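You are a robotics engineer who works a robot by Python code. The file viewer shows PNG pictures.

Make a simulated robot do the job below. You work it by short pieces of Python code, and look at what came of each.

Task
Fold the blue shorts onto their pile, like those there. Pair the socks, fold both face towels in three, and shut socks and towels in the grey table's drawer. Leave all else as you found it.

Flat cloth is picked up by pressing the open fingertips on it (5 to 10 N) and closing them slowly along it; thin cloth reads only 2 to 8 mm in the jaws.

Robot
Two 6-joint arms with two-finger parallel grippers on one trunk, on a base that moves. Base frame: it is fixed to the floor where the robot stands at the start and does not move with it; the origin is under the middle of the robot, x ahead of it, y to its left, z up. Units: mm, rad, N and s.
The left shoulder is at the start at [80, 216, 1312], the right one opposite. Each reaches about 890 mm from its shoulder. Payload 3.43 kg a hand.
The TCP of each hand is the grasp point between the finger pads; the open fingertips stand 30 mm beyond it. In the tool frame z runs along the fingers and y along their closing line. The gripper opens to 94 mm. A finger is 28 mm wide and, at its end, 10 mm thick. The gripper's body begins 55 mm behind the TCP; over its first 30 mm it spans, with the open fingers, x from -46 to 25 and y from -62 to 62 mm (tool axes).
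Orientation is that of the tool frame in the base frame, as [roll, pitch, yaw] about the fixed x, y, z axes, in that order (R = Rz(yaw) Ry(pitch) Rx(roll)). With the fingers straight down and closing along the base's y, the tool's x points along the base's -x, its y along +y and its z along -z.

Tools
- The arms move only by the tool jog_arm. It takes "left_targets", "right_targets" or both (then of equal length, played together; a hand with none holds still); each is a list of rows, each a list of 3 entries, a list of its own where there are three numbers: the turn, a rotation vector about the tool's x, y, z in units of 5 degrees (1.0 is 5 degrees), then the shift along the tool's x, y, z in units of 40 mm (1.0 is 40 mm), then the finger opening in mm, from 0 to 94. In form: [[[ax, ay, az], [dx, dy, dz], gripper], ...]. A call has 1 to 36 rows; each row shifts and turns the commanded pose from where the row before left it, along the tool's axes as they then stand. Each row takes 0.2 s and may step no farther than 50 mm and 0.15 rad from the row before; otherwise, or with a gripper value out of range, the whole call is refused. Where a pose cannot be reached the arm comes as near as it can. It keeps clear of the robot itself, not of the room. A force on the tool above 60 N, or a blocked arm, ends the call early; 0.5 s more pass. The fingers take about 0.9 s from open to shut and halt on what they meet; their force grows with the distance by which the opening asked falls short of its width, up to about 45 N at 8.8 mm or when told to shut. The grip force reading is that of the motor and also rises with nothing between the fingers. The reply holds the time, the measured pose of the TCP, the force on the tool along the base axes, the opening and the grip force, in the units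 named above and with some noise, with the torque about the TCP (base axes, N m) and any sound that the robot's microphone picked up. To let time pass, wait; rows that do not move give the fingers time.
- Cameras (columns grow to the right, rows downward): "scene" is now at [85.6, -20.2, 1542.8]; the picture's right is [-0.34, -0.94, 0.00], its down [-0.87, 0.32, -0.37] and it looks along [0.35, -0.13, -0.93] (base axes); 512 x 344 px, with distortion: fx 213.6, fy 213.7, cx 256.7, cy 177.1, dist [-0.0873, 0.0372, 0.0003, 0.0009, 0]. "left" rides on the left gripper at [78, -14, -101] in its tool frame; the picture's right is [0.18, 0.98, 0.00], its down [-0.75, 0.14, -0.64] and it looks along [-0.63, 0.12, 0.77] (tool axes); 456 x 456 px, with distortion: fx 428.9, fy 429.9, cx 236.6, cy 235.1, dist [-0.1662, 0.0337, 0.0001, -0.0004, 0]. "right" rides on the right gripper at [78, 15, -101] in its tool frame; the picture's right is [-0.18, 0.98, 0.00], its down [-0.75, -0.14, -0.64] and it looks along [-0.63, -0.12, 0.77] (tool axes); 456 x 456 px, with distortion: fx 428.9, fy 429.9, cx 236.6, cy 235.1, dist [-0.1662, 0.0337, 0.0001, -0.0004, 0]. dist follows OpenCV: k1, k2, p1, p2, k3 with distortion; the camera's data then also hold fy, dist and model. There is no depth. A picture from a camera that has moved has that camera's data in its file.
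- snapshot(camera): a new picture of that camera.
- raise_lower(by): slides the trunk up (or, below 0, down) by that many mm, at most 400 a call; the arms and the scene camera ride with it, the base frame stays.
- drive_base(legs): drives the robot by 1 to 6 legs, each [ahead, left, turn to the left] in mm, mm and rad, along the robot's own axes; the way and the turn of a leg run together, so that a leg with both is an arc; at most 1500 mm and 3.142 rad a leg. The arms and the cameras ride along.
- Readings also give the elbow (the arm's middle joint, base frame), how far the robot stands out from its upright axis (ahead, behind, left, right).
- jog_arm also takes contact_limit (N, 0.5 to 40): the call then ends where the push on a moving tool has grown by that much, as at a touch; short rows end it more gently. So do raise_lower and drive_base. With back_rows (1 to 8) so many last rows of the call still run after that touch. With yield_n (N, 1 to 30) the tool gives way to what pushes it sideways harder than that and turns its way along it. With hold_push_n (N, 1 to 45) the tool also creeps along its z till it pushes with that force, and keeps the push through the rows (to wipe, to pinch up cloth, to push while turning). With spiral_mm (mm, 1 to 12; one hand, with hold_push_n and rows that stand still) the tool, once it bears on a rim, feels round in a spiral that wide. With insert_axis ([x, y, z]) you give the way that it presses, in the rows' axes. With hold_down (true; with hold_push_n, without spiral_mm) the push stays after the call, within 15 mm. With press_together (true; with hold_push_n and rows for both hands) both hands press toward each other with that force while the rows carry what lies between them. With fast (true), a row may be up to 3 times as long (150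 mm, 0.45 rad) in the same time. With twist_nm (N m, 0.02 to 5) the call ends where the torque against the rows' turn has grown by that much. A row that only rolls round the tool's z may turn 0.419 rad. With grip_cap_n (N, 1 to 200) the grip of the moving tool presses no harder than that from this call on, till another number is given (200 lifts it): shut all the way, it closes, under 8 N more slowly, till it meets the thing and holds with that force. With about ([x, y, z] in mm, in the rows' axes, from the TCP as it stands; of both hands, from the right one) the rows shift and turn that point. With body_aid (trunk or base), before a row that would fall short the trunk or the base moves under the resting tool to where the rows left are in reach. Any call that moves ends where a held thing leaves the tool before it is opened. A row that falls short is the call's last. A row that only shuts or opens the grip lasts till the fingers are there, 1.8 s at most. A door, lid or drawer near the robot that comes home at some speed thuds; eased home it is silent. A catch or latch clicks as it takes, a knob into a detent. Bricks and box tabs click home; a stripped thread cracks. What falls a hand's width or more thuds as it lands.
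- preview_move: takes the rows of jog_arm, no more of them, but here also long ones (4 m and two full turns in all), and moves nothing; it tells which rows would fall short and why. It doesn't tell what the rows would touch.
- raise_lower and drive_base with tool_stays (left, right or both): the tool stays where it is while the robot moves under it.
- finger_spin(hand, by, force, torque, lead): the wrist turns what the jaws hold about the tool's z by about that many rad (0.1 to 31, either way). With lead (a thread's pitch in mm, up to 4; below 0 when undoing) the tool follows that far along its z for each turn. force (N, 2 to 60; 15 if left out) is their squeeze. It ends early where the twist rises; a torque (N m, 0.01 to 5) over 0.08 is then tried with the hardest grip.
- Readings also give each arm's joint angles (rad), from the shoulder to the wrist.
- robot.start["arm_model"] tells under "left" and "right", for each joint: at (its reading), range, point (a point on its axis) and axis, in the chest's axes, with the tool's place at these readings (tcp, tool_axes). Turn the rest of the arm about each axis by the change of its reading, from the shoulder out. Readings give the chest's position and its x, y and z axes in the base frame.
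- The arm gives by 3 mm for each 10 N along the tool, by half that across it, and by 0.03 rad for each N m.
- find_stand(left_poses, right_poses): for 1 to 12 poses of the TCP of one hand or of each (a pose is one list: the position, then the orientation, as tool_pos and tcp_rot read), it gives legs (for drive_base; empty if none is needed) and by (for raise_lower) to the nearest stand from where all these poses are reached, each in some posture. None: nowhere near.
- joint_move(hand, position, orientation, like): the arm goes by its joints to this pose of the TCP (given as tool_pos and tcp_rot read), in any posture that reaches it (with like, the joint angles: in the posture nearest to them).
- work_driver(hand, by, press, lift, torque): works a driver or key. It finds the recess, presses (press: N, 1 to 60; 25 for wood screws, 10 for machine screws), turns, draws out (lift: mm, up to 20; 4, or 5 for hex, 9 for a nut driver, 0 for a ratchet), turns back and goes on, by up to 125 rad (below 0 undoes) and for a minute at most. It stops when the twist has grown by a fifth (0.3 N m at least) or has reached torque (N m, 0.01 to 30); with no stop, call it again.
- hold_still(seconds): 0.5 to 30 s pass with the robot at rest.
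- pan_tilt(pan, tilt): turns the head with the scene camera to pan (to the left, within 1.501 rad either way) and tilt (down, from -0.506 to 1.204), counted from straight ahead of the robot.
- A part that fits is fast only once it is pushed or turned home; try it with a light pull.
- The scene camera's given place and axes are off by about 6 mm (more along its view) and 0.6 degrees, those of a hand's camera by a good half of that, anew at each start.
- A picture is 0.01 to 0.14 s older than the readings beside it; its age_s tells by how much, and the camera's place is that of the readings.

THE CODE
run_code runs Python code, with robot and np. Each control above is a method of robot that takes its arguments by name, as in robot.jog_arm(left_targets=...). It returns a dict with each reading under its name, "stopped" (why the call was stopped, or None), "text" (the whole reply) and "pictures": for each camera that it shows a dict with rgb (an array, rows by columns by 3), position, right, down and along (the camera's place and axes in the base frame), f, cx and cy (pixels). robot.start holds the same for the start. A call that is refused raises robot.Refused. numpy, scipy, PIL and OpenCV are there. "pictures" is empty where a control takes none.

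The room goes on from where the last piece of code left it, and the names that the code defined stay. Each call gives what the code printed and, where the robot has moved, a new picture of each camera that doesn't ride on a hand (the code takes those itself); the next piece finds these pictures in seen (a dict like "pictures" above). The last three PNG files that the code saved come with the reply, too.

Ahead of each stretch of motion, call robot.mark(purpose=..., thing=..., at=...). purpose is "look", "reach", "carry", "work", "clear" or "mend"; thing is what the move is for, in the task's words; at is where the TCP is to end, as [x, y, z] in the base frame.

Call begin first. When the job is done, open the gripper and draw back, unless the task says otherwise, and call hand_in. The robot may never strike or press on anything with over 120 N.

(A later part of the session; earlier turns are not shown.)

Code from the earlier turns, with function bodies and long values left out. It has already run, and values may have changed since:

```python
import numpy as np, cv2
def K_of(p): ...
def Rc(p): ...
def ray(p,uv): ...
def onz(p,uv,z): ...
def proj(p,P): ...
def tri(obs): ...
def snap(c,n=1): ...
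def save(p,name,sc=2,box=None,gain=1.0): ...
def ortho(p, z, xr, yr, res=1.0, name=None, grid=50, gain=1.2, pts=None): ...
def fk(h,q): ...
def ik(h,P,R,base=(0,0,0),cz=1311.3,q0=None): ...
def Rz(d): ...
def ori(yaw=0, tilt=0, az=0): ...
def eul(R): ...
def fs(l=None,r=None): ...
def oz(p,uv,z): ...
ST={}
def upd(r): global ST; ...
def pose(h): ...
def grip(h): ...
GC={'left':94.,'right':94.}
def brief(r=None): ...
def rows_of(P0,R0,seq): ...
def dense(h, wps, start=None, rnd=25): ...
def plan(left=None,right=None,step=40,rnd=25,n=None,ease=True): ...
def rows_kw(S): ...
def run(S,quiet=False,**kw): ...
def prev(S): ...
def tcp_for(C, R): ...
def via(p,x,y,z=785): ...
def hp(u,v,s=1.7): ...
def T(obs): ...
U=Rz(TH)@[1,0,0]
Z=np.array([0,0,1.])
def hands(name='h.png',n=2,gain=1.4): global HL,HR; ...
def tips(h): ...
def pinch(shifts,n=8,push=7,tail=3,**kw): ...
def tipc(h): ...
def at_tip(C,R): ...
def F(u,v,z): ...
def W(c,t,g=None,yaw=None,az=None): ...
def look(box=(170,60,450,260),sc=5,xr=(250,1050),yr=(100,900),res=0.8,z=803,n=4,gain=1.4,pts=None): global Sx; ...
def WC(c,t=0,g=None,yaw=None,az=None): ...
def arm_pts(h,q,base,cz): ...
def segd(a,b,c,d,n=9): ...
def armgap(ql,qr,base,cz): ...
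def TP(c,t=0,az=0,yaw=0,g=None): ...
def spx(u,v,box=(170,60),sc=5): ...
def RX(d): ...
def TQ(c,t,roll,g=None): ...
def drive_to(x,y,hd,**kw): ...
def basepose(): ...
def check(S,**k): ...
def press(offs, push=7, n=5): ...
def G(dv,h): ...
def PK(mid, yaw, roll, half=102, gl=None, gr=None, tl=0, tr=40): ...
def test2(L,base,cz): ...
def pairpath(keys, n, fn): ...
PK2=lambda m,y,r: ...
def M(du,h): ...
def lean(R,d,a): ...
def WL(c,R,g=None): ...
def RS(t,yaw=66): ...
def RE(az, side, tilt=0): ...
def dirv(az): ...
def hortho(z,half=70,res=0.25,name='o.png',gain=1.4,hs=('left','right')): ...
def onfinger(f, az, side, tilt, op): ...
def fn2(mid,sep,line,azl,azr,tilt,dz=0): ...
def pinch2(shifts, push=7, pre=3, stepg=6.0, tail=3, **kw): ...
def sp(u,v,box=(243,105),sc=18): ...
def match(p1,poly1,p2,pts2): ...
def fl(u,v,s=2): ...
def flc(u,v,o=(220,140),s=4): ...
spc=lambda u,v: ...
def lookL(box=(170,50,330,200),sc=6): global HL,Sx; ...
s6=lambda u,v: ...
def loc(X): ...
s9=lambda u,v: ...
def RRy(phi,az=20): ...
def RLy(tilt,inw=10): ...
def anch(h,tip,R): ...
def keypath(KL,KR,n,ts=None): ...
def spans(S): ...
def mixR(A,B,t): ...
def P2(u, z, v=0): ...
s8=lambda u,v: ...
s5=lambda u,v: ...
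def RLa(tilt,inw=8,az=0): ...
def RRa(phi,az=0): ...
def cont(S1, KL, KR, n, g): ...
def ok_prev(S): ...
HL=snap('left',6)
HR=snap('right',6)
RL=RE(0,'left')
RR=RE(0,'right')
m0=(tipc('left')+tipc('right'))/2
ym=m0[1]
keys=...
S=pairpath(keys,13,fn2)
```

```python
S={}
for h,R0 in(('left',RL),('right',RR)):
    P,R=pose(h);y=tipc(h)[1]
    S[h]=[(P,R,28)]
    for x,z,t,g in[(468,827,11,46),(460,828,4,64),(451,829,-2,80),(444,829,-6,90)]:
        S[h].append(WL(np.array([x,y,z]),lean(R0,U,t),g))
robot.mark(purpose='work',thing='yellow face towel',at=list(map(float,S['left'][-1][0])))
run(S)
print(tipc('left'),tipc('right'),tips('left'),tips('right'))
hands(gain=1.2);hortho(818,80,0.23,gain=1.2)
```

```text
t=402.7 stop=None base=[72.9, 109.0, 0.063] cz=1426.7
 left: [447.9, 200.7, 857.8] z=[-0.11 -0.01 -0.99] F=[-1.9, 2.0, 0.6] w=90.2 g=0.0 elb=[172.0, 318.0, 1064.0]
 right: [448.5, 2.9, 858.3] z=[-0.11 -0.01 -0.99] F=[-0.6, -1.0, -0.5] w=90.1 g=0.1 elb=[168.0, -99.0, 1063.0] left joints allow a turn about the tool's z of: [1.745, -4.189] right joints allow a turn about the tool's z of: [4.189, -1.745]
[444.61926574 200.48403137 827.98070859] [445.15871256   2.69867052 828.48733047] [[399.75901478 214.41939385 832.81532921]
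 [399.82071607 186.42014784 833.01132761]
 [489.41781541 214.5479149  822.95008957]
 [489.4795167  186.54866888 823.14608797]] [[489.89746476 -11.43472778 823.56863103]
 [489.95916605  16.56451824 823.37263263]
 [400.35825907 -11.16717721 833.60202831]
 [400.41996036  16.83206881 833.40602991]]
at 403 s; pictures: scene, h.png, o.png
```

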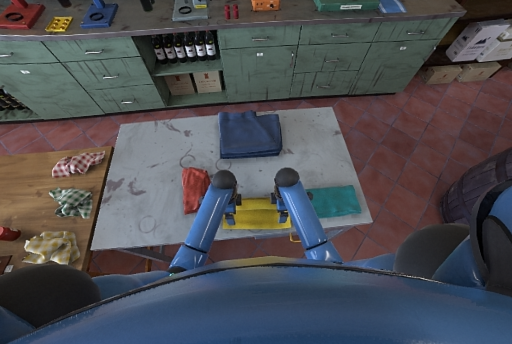

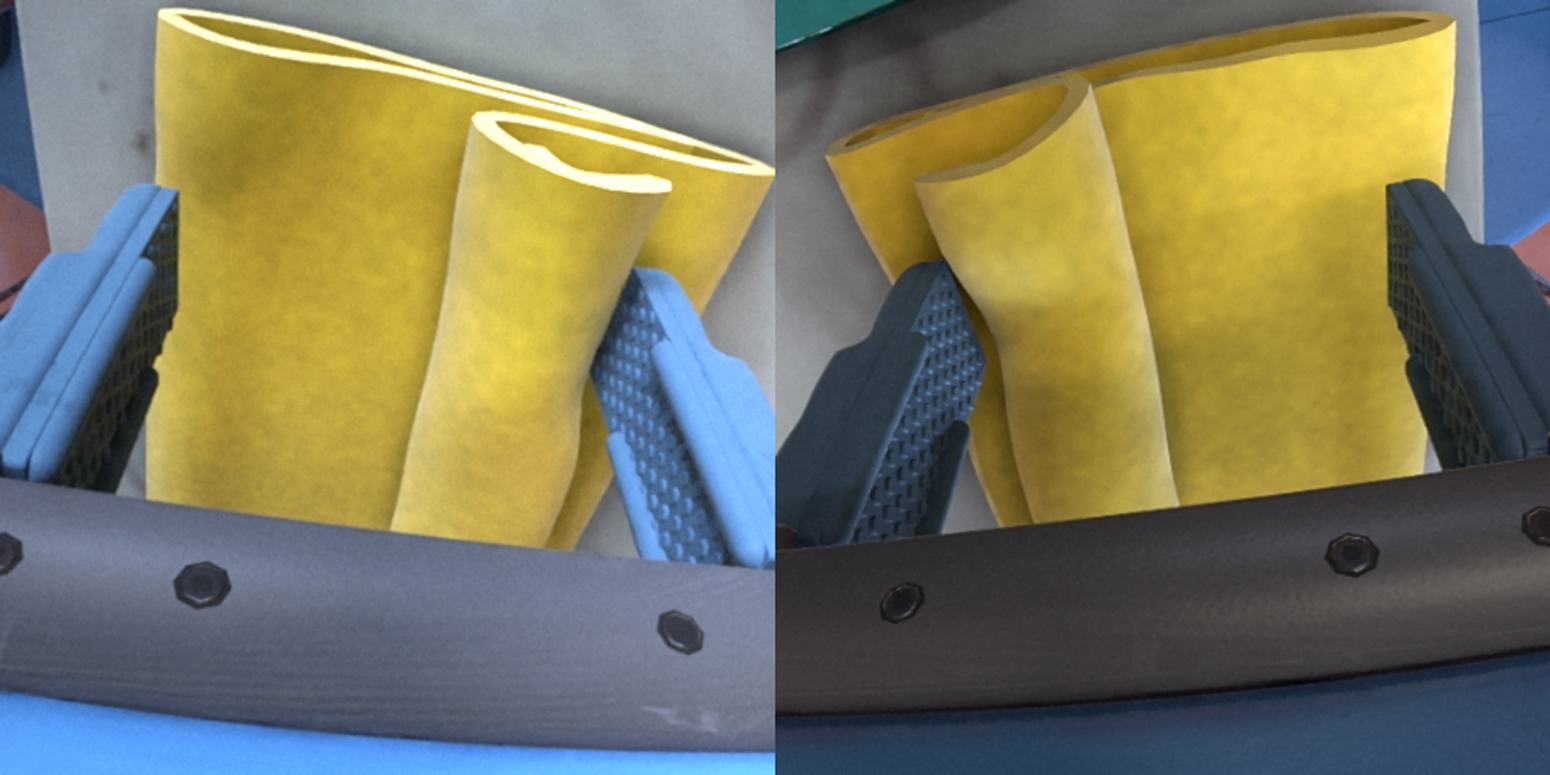

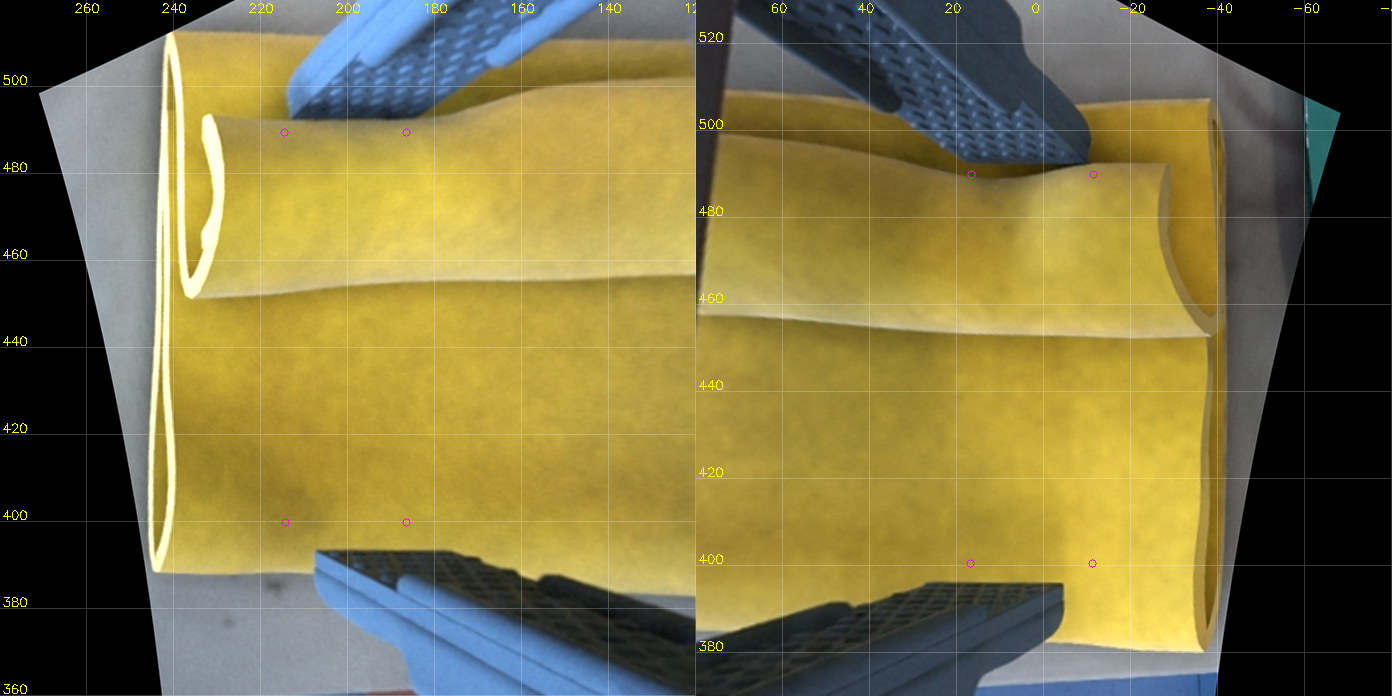

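```python
HL0,HR0=HL,HR
S={h:[(pose(h)[0]+np.array([-dx,0,dz]),pose(h)[1],GC[h]) for dx,dz in[(6,0),(16,0),(27,0),(37,0),(43,0)]] for h in('left','right')}
if ok_prev(S):
    robot.mark(purpose='work',thing='yellow face towel',at=list(map(float,S['left'][-1][0])))
    run(S)
print(tipc('left'),tipc('right'))
hands(gain=1.2);hortho(818,90,0.26,gain=1.2)
```

```text
every row is in reach
t=404.0 stop=None base=[72.9, 109.0, 0.063] cz=1426.7
 left: [404.4, 200.5, 858.2] z=[-0.11 -0.01 -0.99] F=[-0.7, 2.7, 1.4] w=90.2 g=0.4 elb=[135.0, 333.0, 1063.0]
 right: [404.5, 2.7, 858.4] z=[-0.11 -0.01 -0.99] F=[-0.4, 0.1, -0.5] w=90.1 g=0.0 elb=[130.0, -114.0, 1065.0] left joints allow a turn about the tool's z of: [1.745, -4.014] right joints allow a turn about the tool's z of: [4.189, -1.745]
[401.14908737 200.28407422 828.37744238] [401.21834576   2.49849275 828.58070859]
at 404 s; pictures: scene, h.png, o.png
```

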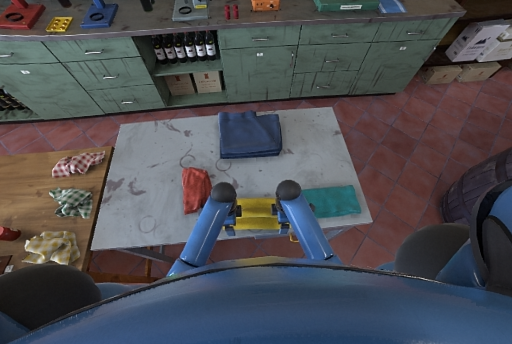

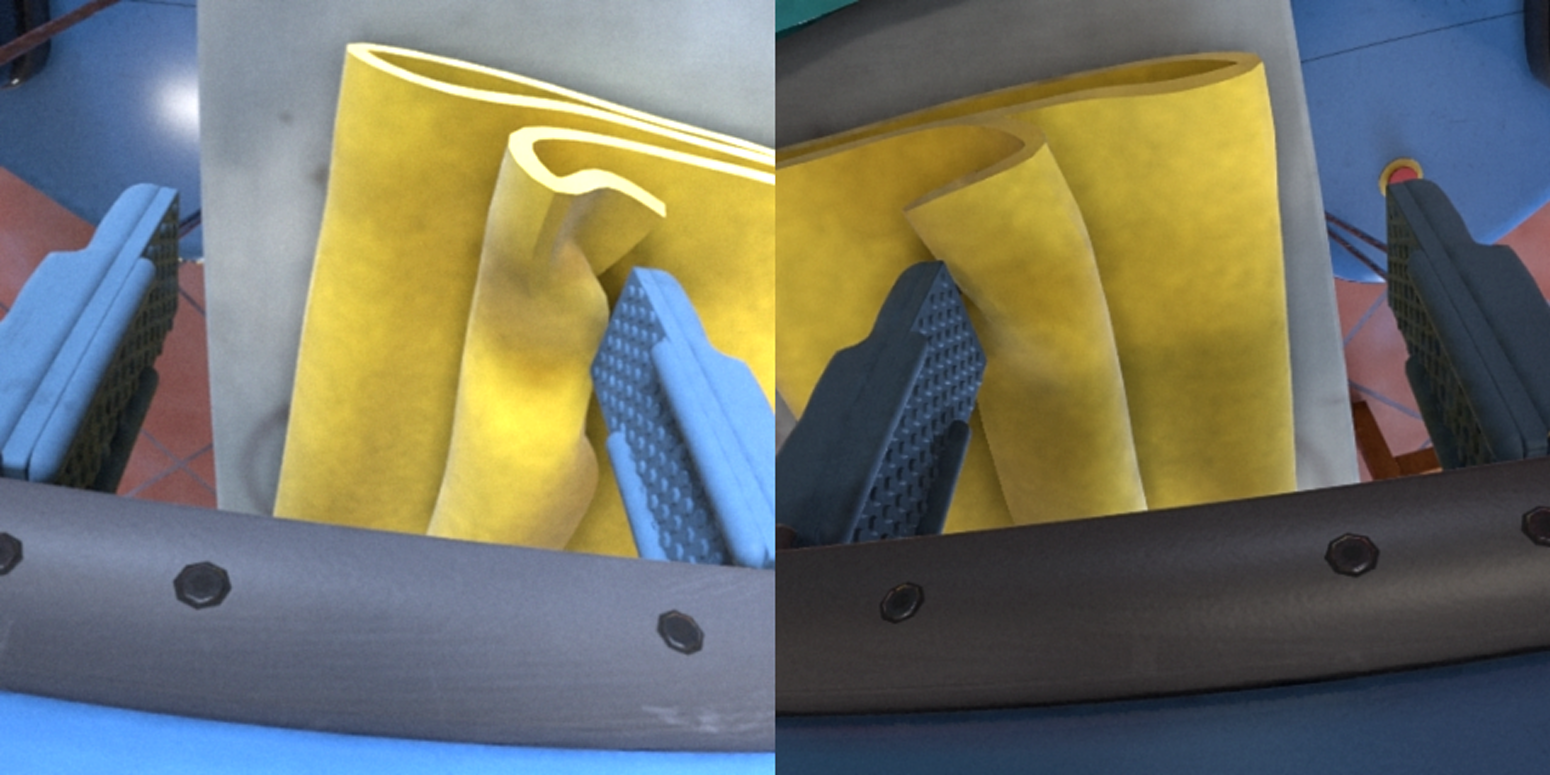

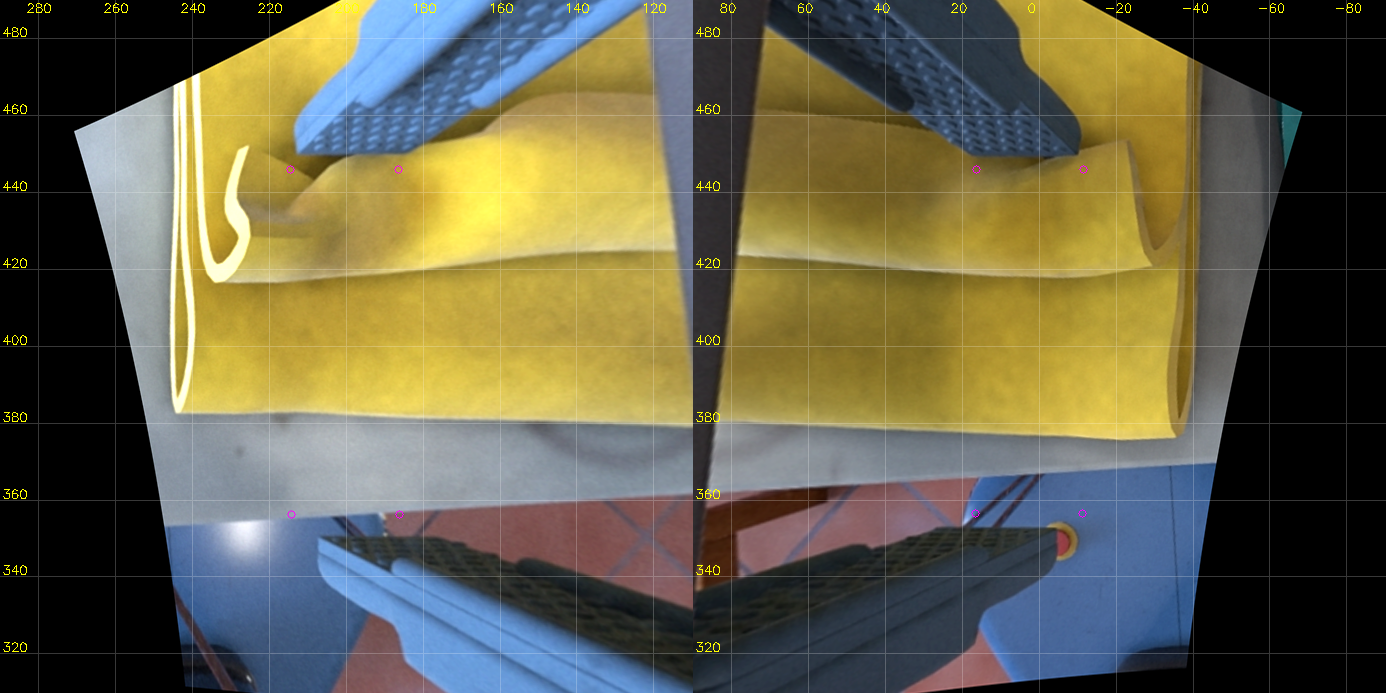

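```python
S={h:[(pose(h)[0]+np.array([-dx,0,dz]),pose(h)[1],GC[h]) for dx,dz in[(6,0.3),(16,1),(27,2.5),(37,4.5),(44,6)]] for h in('left','right')}
if ok_prev(S):
    robot.mark(purpose='work',thing='yellow face towel',at=list(map(float,S['left'][-1][0])))
    run(S)
print(tipc('left'),tipc('right'))
hands(gain=1.2);hortho(820,100,0.29,gain=1.2)
```

```text
every row is in reach
t=405.6 stop=None base=[72.9, 109.0, 0.063] cz=1426.7
 left: [359.9, 200.5, 864.0] z=[-0.11 -0.01 -0.99] F=[-1.3, 1.6, 0.9] w=90.2 g=0.0 elb=[100.0, 352.0, 1065.0]
 right: [360.3, 2.9, 864.8] z=[-0.11 -0.01 -0.99] F=[-0.3, -0.4, -0.7] w=90.1 g=0.2 elb=[94.0, -134.0, 1071.0] left joints allow a turn about the tool's z of: [1.92, -4.014] right joints allow a turn about the tool's z of: [4.014, -1.745]
[356.64908737 200.28407422 834.17744238] [357.04816729   2.69840417 834.97744238]
at 406 s; pictures: scene, h.png, o.png
```

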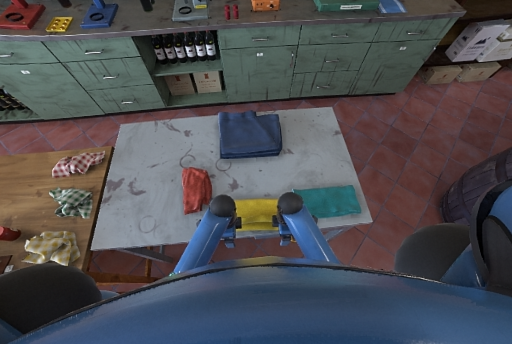

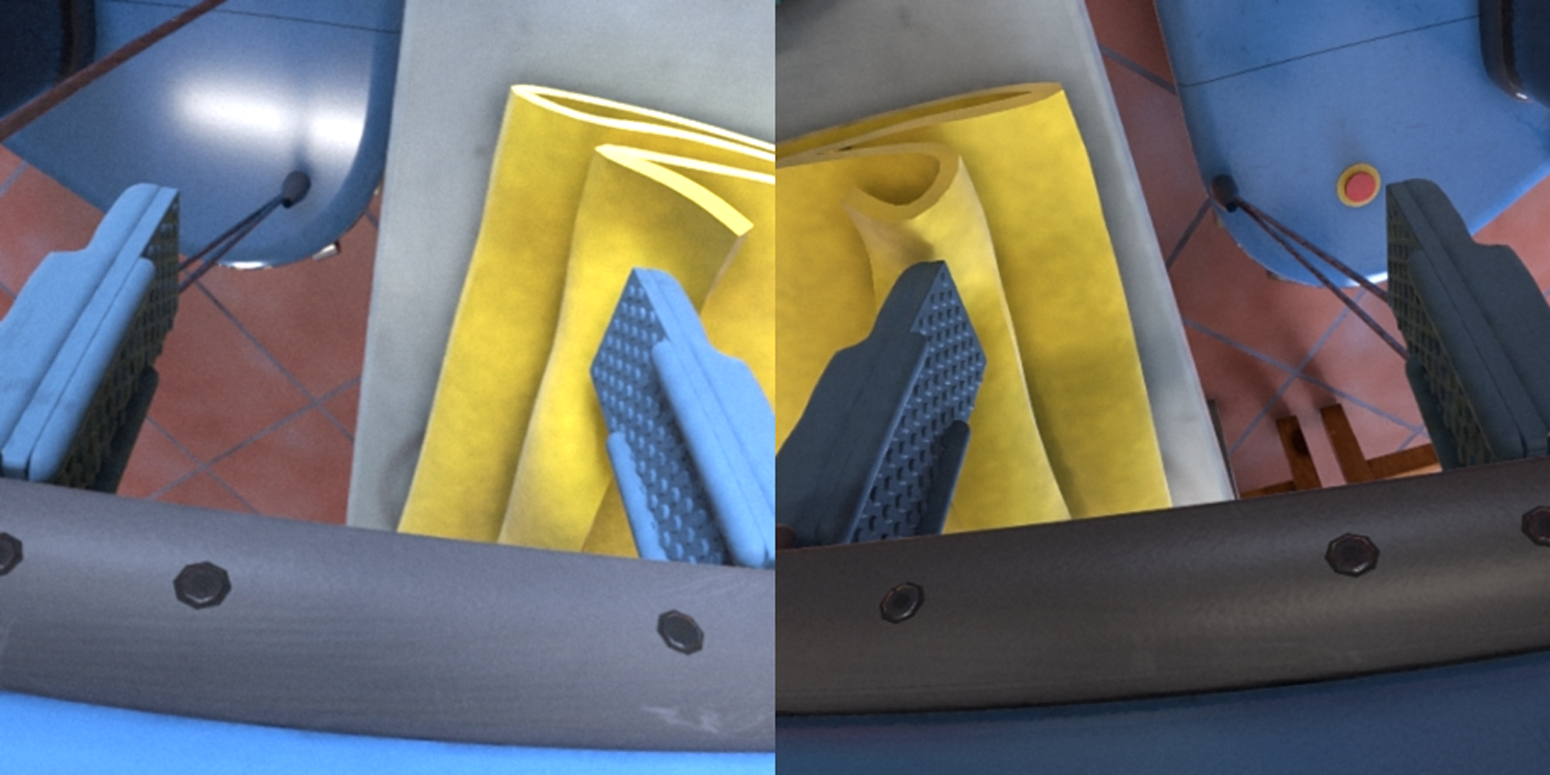

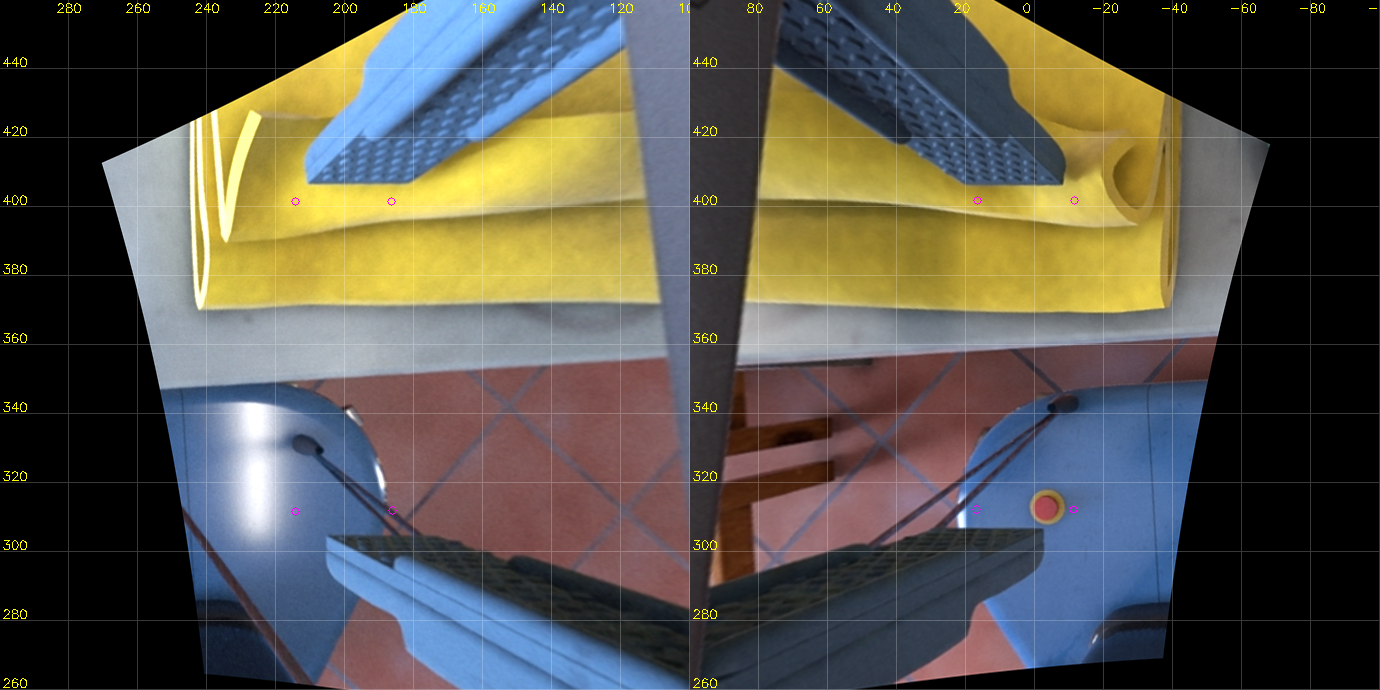

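```python
S=plan(**{h:[(pose(h)[0]+np.array([3,0,17]),None,None),(pose(h)[0]+np.array([38,0,17]),None,None),(pose(h)[0]+np.array([47,0,-3]),None,None)] for h in('left','right')},step=16,rnd=12)
robot.mark(purpose='work',thing='yellow face towel',at=list(map(float,S['left'][-1][0])))
run(S)
print(tips('left')[2:],tips('right')[:2])
hands(gain=1.2);hortho(820,100,0.29,gain=1.2)
```

```text
t=407.8 stop=None base=[72.9, 109.0, 0.063] cz=1426.7
 left: [407.7, 200.4, 860.8] z=[-0.11 -0.01 -0.99] F=[-2.5, 0.0, 1.6] w=90.2 g=0.1 elb=[138.0, 332.0, 1063.0]
 right: [408.0, 2.4, 861.1] z=[-0.11 -0.01 -0.99] F=[-0.4, -0.1, 0.3] w=90.1 g=0.0 elb=[133.0, -112.0, 1064.0] left joints allow a turn about the tool's z of: [1.745, -4.014] right joints allow a turn about the tool's z of: [4.189, -1.745]
[[449.21781541 214.2479149  825.95008957]
 [449.2795167  186.24866888 826.14608797]] [[449.39746476 -11.93472778 826.36863103]
 [449.45916605  16.06451824 826.17263263]]
at 408 s; pictures: scene, h.png, o.png
```

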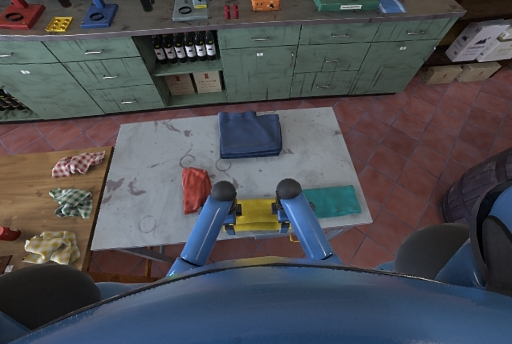

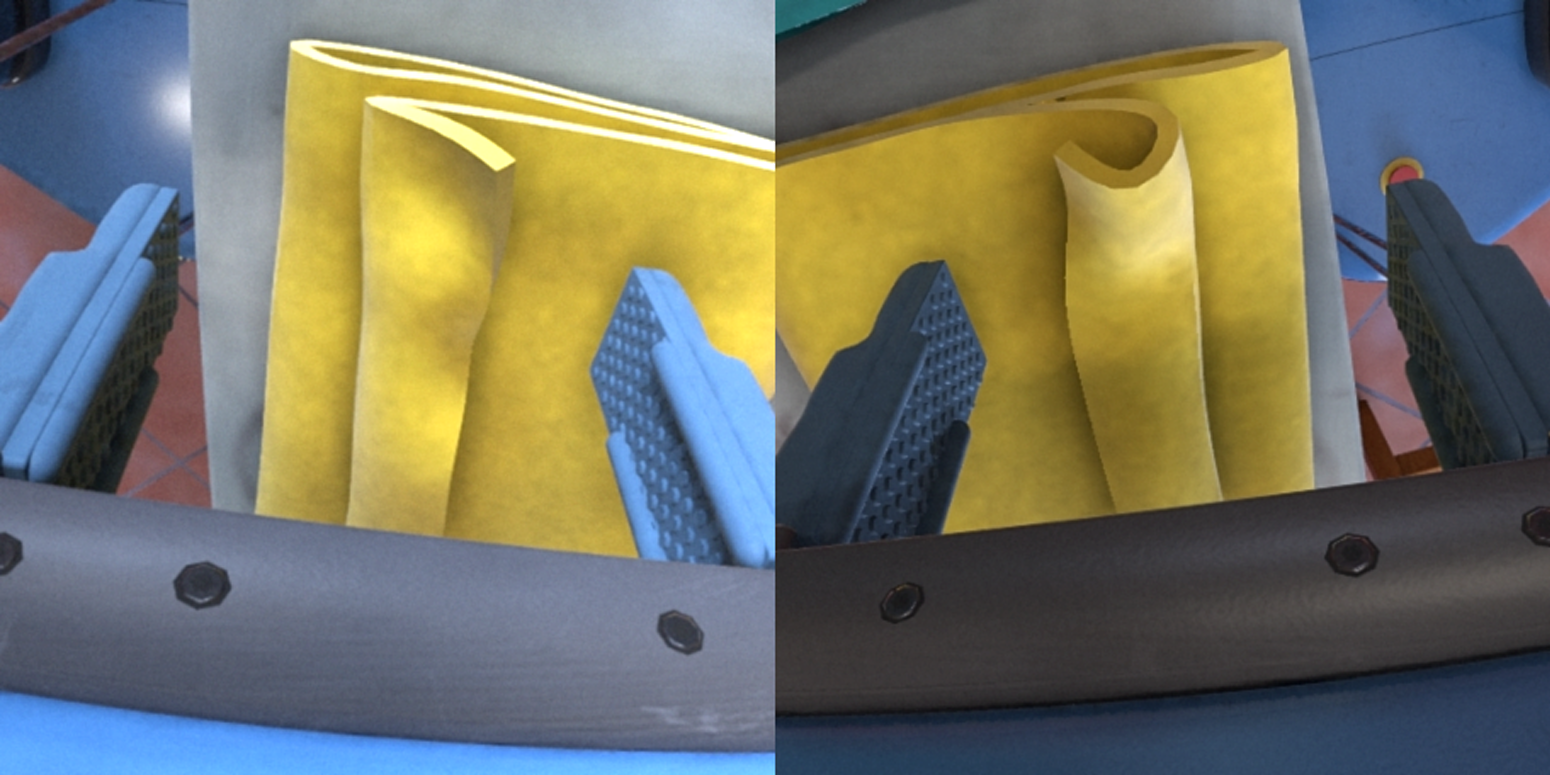

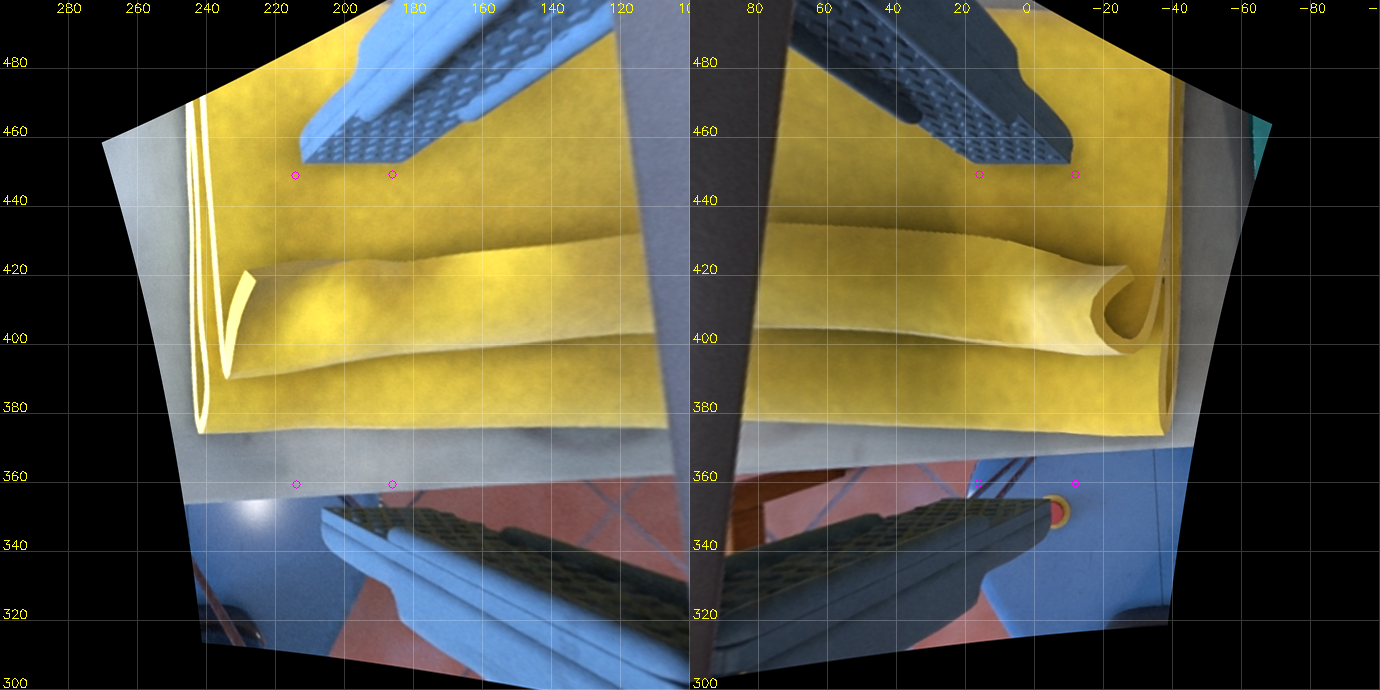

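```python
R7l=lean(RL,U,-7);R7r=lean(RR,U,-7)
S=plan(left=[WL(tipc('left')+[6,-4,24],pose('left')[1],84),WL(np.array([450,175,852.]),R7l,30),WL(np.array([459,172,828.]),R7l,18)],
       right=[WL(tipc('right')+[6,4,24],pose('right')[1],84),WL(np.array([454,28,852.]),R7r,30),WL(np.array([463,31,828.]),R7r,18)],n=9,rnd=14)
# fingers shut in big steps while they are high
for h in S:
    S[h]=[(p,R,g) for (p,R,_),g in zip(S[h],[90,76,58,40,28,18,18,18,18])]
print([np.round(p+30*R[:,2]) for p,R,g in S['left']])
if ok_prev(S):
    robot.mark(purpose='work',thing='yellow face towel',at=list(map(float,S['left'][-1][0])))
    run(S)
print(tipc('left'),tipc('right'))
hands(gain=1.2);hortho(820,100,0.29,gain=1.2)
```

```text
[array([406., 199., 837.]), array([410., 197., 847.]), array([416., 193., 853.]), array([425., 188., 854.]), array([435., 183., 853.]), array([445., 178., 851.]), array([452., 175., 844.]), array([457., 173., 834.]), array([459., 172., 828.])]
every row is in reach
t=410.1 stop=None base=[72.9, 109.0, 0.063] cz=1426.7
 left: [462.4, 171.7, 858.2] z=[-0.12 -0.01 -0.99] F=[-1.6, 2.1, 3.3] w=17.9 g=0.1 elb=[196.1, 306.0, 1068.0]
 right: [466.2, 31.3, 858.0] z=[-0.12 -0.01 -0.99] F=[0.3, -0.5, 0.1] w=18.2 g=0.0 elb=[194.0, -88.0, 1064.0] left joints allow a turn about the tool's z of: [1.745, -4.014] right joints allow a turn about the tool's z of: [4.189, -1.745]
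[458.85102223 171.48365541 828.41144596] [462.6501032   31.09929903 828.21144596]
at 410 s; pictures: scene, h.png, o.png
```

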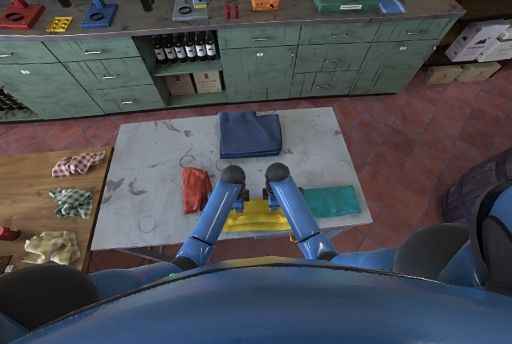

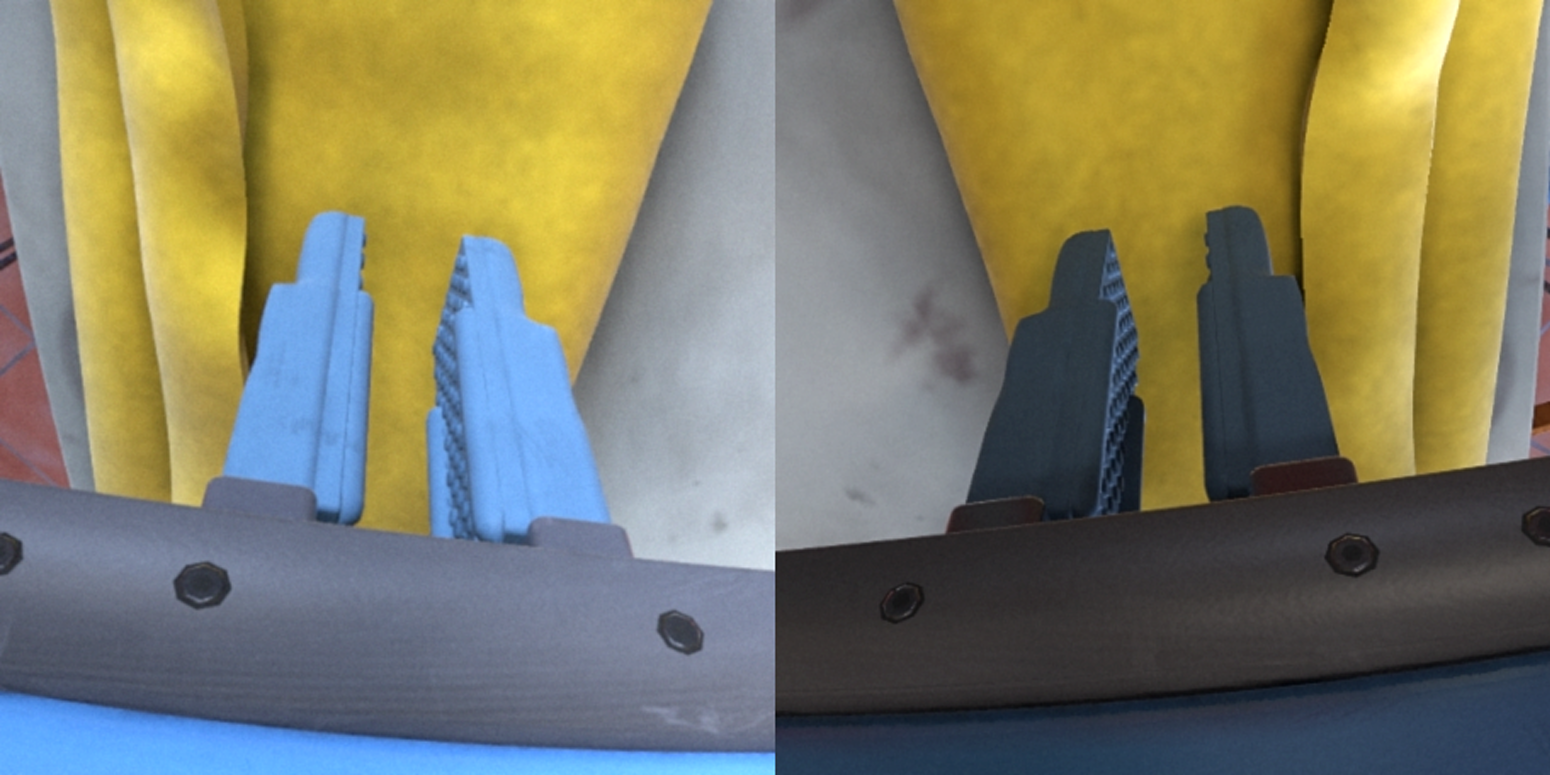

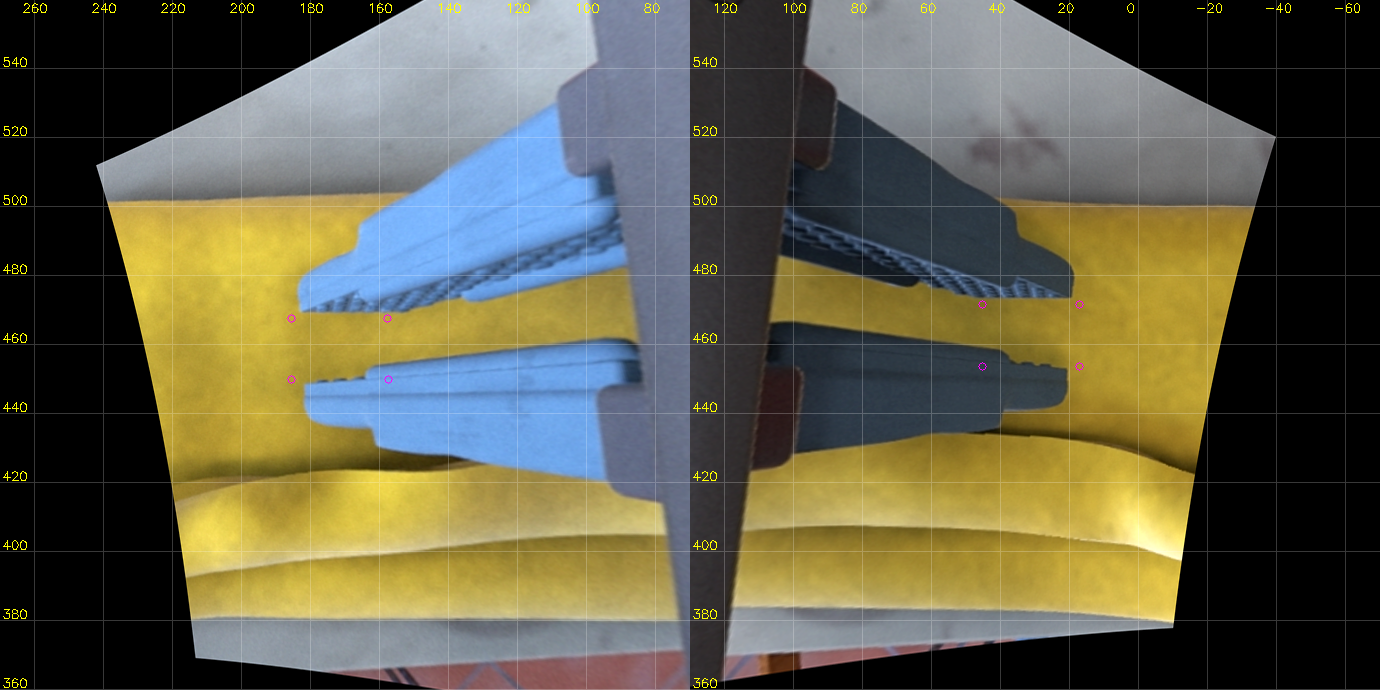

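```python
robot.mark(purpose='work',thing='yellow face towel',at=[425,172,842])
press({'left':[-3,0,-11],'right':[-2,0,-11]},push=6,n=4)
print(tipc('left'),tipc('right'));brief()
S={}
for h,R0 in(('left',RL),('right',RR)):
    P,R=pose(h);sg=np.sign(R[0,1]);F=tipc(h)+sg*R[:,1]*9-Z*1.5;S[h]=[]
    for g,t in[(27,-6.7),(36,-6.2),(45,-5.7),(54,-5.2),(63,-4.7),(72,-4.3),(81,-4),(90,-3.8),(90,-3.8)]:
        R1=lean(R0,U,t);S[h].append(WL(F-sg*R1[:,1]*g/2,R1,g))
run(S,hold_push_n=6)
print(tips('left'),tips('right'))
hands(gain=1.2);hortho(815,100,0.29,gain=1.2)
```

```text
[455.61060782 171.58373744 813.10440682] [460.73961784  31.45862683 812.70057435]
t=411.9 stop=None base=[73.0, 109.0, 0.063] cz=1426.8
 left: [459.1, 171.8, 842.9] z=[-0.12 -0.01 -0.99] F=[-0.6, 2.4, 4.9] w=17.9 g=0.5 elb=[193.0, 306.0, 1067.0]
 right: [464.2, 31.6, 842.5] z=[-0.12 -0.   -0.99] F=[0.4, 0.1, 3.8] w=18.2 g=0.1 elb=[193.0, -88.0, 1064.0] left joints allow a turn about the tool's z of: [1.745, -4.014] right joints allow a turn about the tool's z of: [4.189, -1.745]
t=414.5 stop=None base=[72.9, 109.0, 0.063] cz=1426.7
 left: [421.7, 171.7, 843.5] z=[-0.06 -0.   -1.  ] F=[0.9, 1.9, 6.9] w=89.8 g=0.0 elb=[153.0, 324.0, 1063.0]
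 right: [427.0, 31.7, 842.8] z=[-0.06 -0.   -1.  ] F=[1.3, 0.1, 4.2] w=90.2 g=1.0 elb=[152.0, -106.0, 1063.0] left joints allow a turn about the tool's z of: [1.92, -4.014] right joints allow a turn about the tool's z of: [4.014, -1.745]
[[375.03568973 185.63610935 816.29270313]
 [375.04139257 157.63616593 816.34870309]
 [464.66540886 185.64330949 810.76519036]
 [464.6711117  157.64336607 810.82119032]] [[470.19768063  17.52799717 810.19440656]
 [470.20338341  45.52764659 810.05440714]
 [380.16322069  17.57364523 815.65645187]
 [380.16892347  45.57329465 815.51645246]]
at 415 s; pictures: scene, h.png, o.png
```

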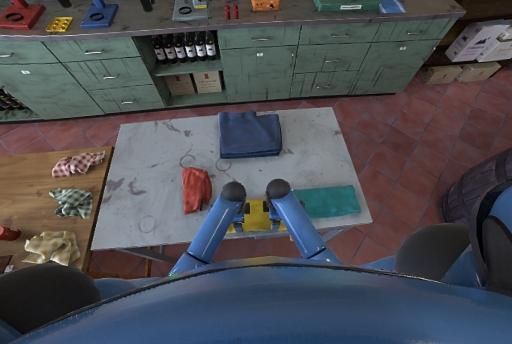

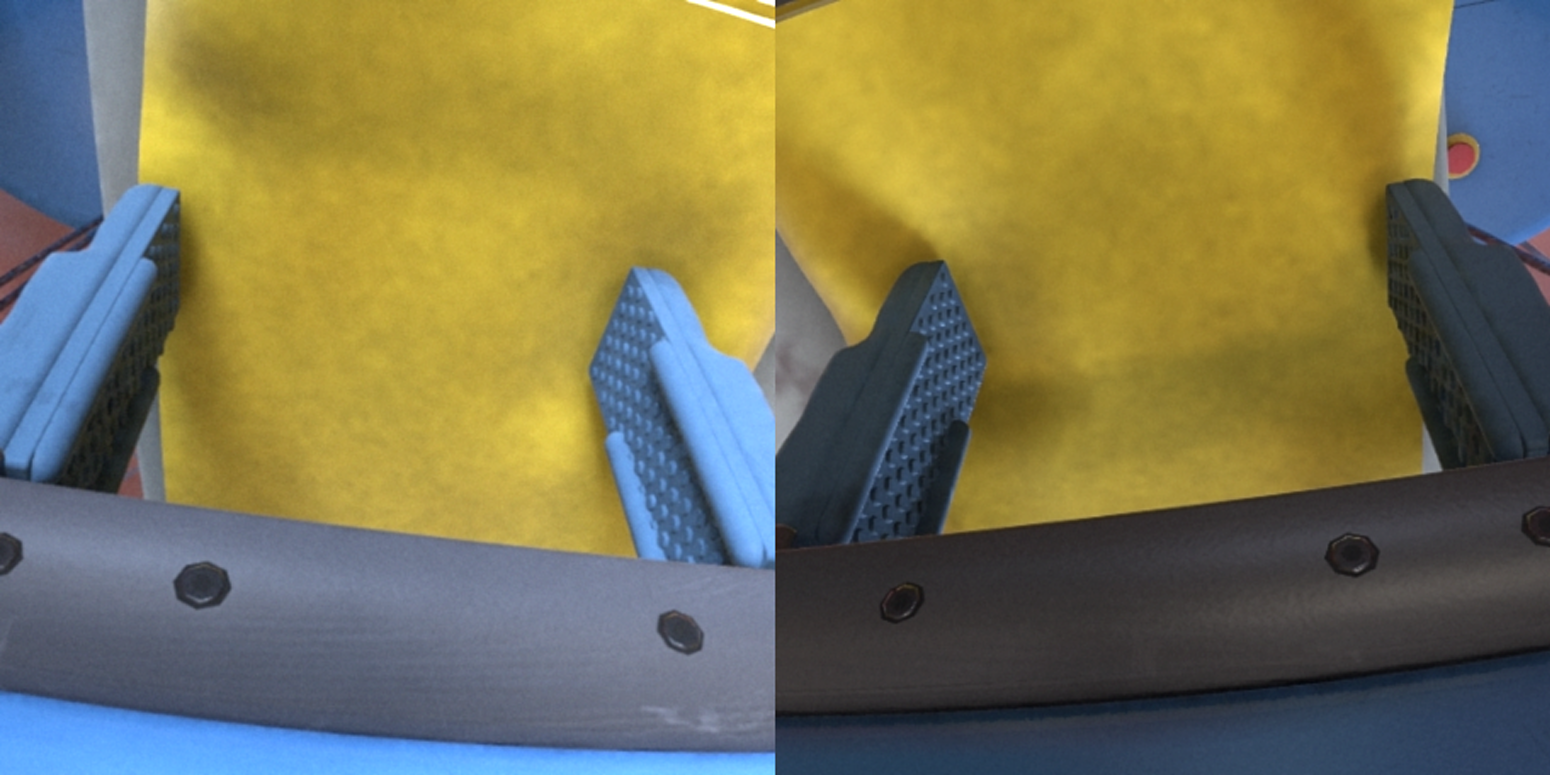

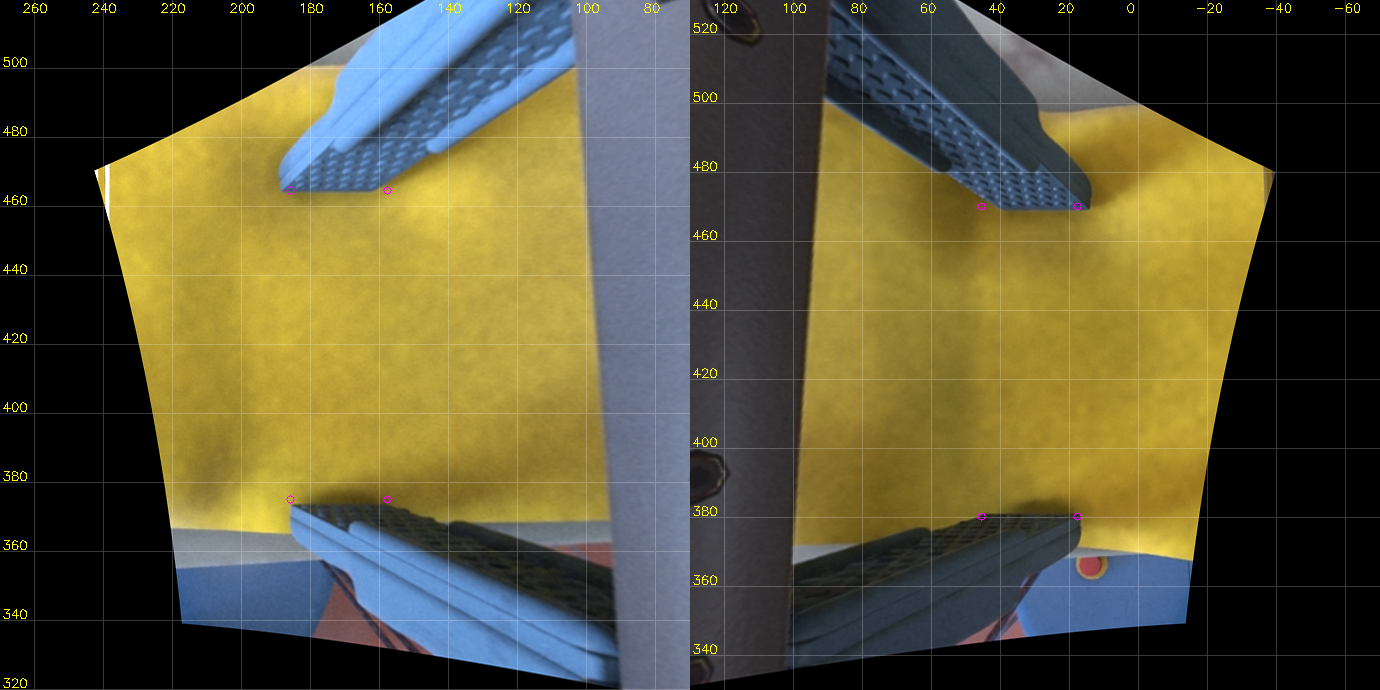

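```python
look((160,140,240,230),9,(380,720),(240,500),0.4,812,4,1.3)
print(ST['text'])
```

```text
time_s: 414.5
left_tool_pos: [421.7, 171.7, 843.5]
left_tcp_rot: [-3.08, 0.002, 1.571]
left_wrist_force: [0.9, 1.9, 6.9]
left_moment: [-0.16, 0.06, 0.06]
left_gripper_width: 89.8
left_grasp_force: 0.0
left_joint angles: [-0.557, -0.058, 0.0, 1.698, 0.03, -1.695, -1.073]
left_elbow: [153.0, 324.0, 1063.0]
right_tool_pos: [427.0, 31.7, 842.8]
right_tcp_rot: [3.081, -0.005, -1.571]
right_wrist_force: [1.3, 0.1, 4.2]
right_moment: [0.1, -0.46, -0.05]
right_gripper_width: 90.2
right_grasp_force: 1.0
right_joint angles: [-0.389, -0.143, 0.0, 1.782, 0.021, -1.696, -1.119]
right_elbow: [152.0, -106.0, 1063.0]
left joints allow a turn about the tool's z of: [1.92, -4.014]
right joints allow a turn about the tool's z of: [4.014, -1.745]
trunk travel left (down, up): [-758.0, 82.0]
robot x, y, heading: [72.9, 109.0, 0.063]
stands out: [420.0, 400.0, 340.0, 360.0]
chest position: [72.3, 110.8, 1426.7]
chest axes: [[0.9981, 0.0614, 0.0004], [-0.0614, 0.9981, 0.0], [-0.0004, -0.0001, 1.0]]
head pan, tilt: [-0.099, 1.1]
at 415 s; pictures: s.png, o.png
```

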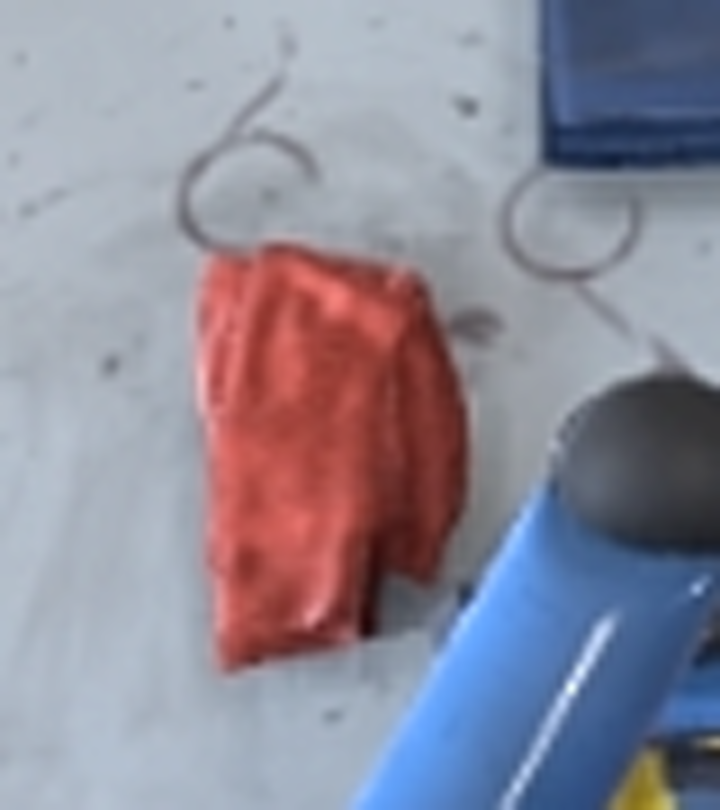

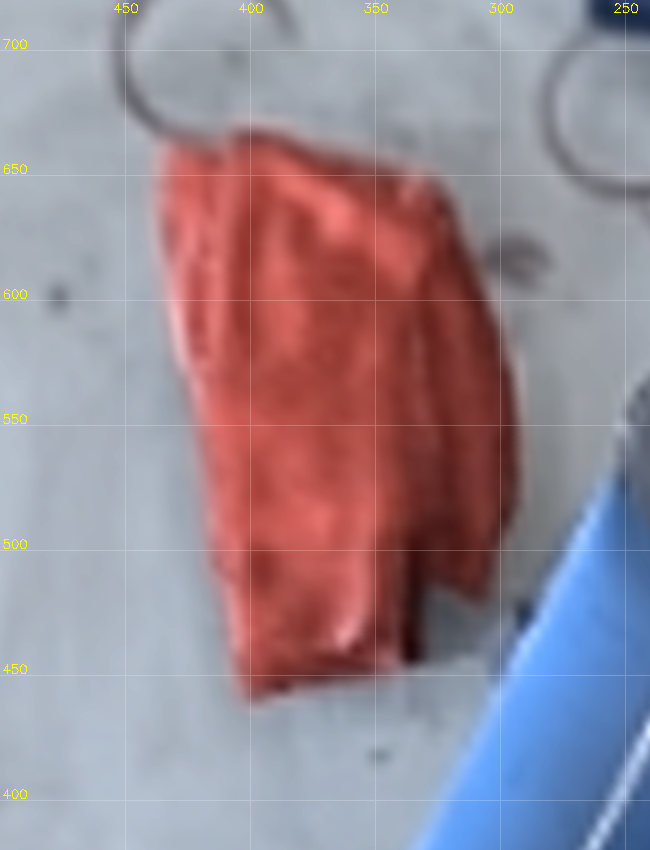

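```python
Rs=RE(-10,'left')
S=plan(left=[WL(tipc('left')+[3,3,45],pose('left')[1],90),WL(np.array([590,340,900.]),Rs,74),WL(np.array([632,379,872.]),Rs,74)],
       right=[WL(tipc('right')+[0,-3,45],pose('right')[1],90),WL(np.array([470,-90,930.]),lean(RE(3.5,'right'),U,20),44)],step=36,rnd=40)
if ok_prev(S):
    robot.mark(purpose='reach',thing='socks',at=list(map(float,S['left'][-1][0])))
    run(S)
print(tipc('left'),tipc('right'))
hands(gain=1.2);look((190,150,370,260),6,(300,720),(-380,480),0.7,815,4,1.0)
```

```text
every row is in reach
t=417.4 stop=None base=[73.0, 109.0, 0.063] cz=1426.7
 left: [632.4, 380.2, 897.5] z=[-0.01 -0.   -1.  ] F=[-0.3, 1.9, 1.9] w=73.8 g=0.0 elb=[316.0, 349.0, 1109.0]
 right: [460.4, -90.4, 955.6] z=[ 0.33  0.02 -0.94] F=[0.1, 1.0, 0.7] w=44.3 g=0.2 elb=[82.0, -101.0, 1072.0] left joints allow a turn about the tool's z of: [1.047, -4.712] right joints allow a turn about the tool's z of: [4.538, -1.396]
[632.13037031 380.15701279 867.50124249] [470.34257744 -89.73488286 927.30330809]
at 417 s; pictures: scene, h.png, s.png, o.png
```

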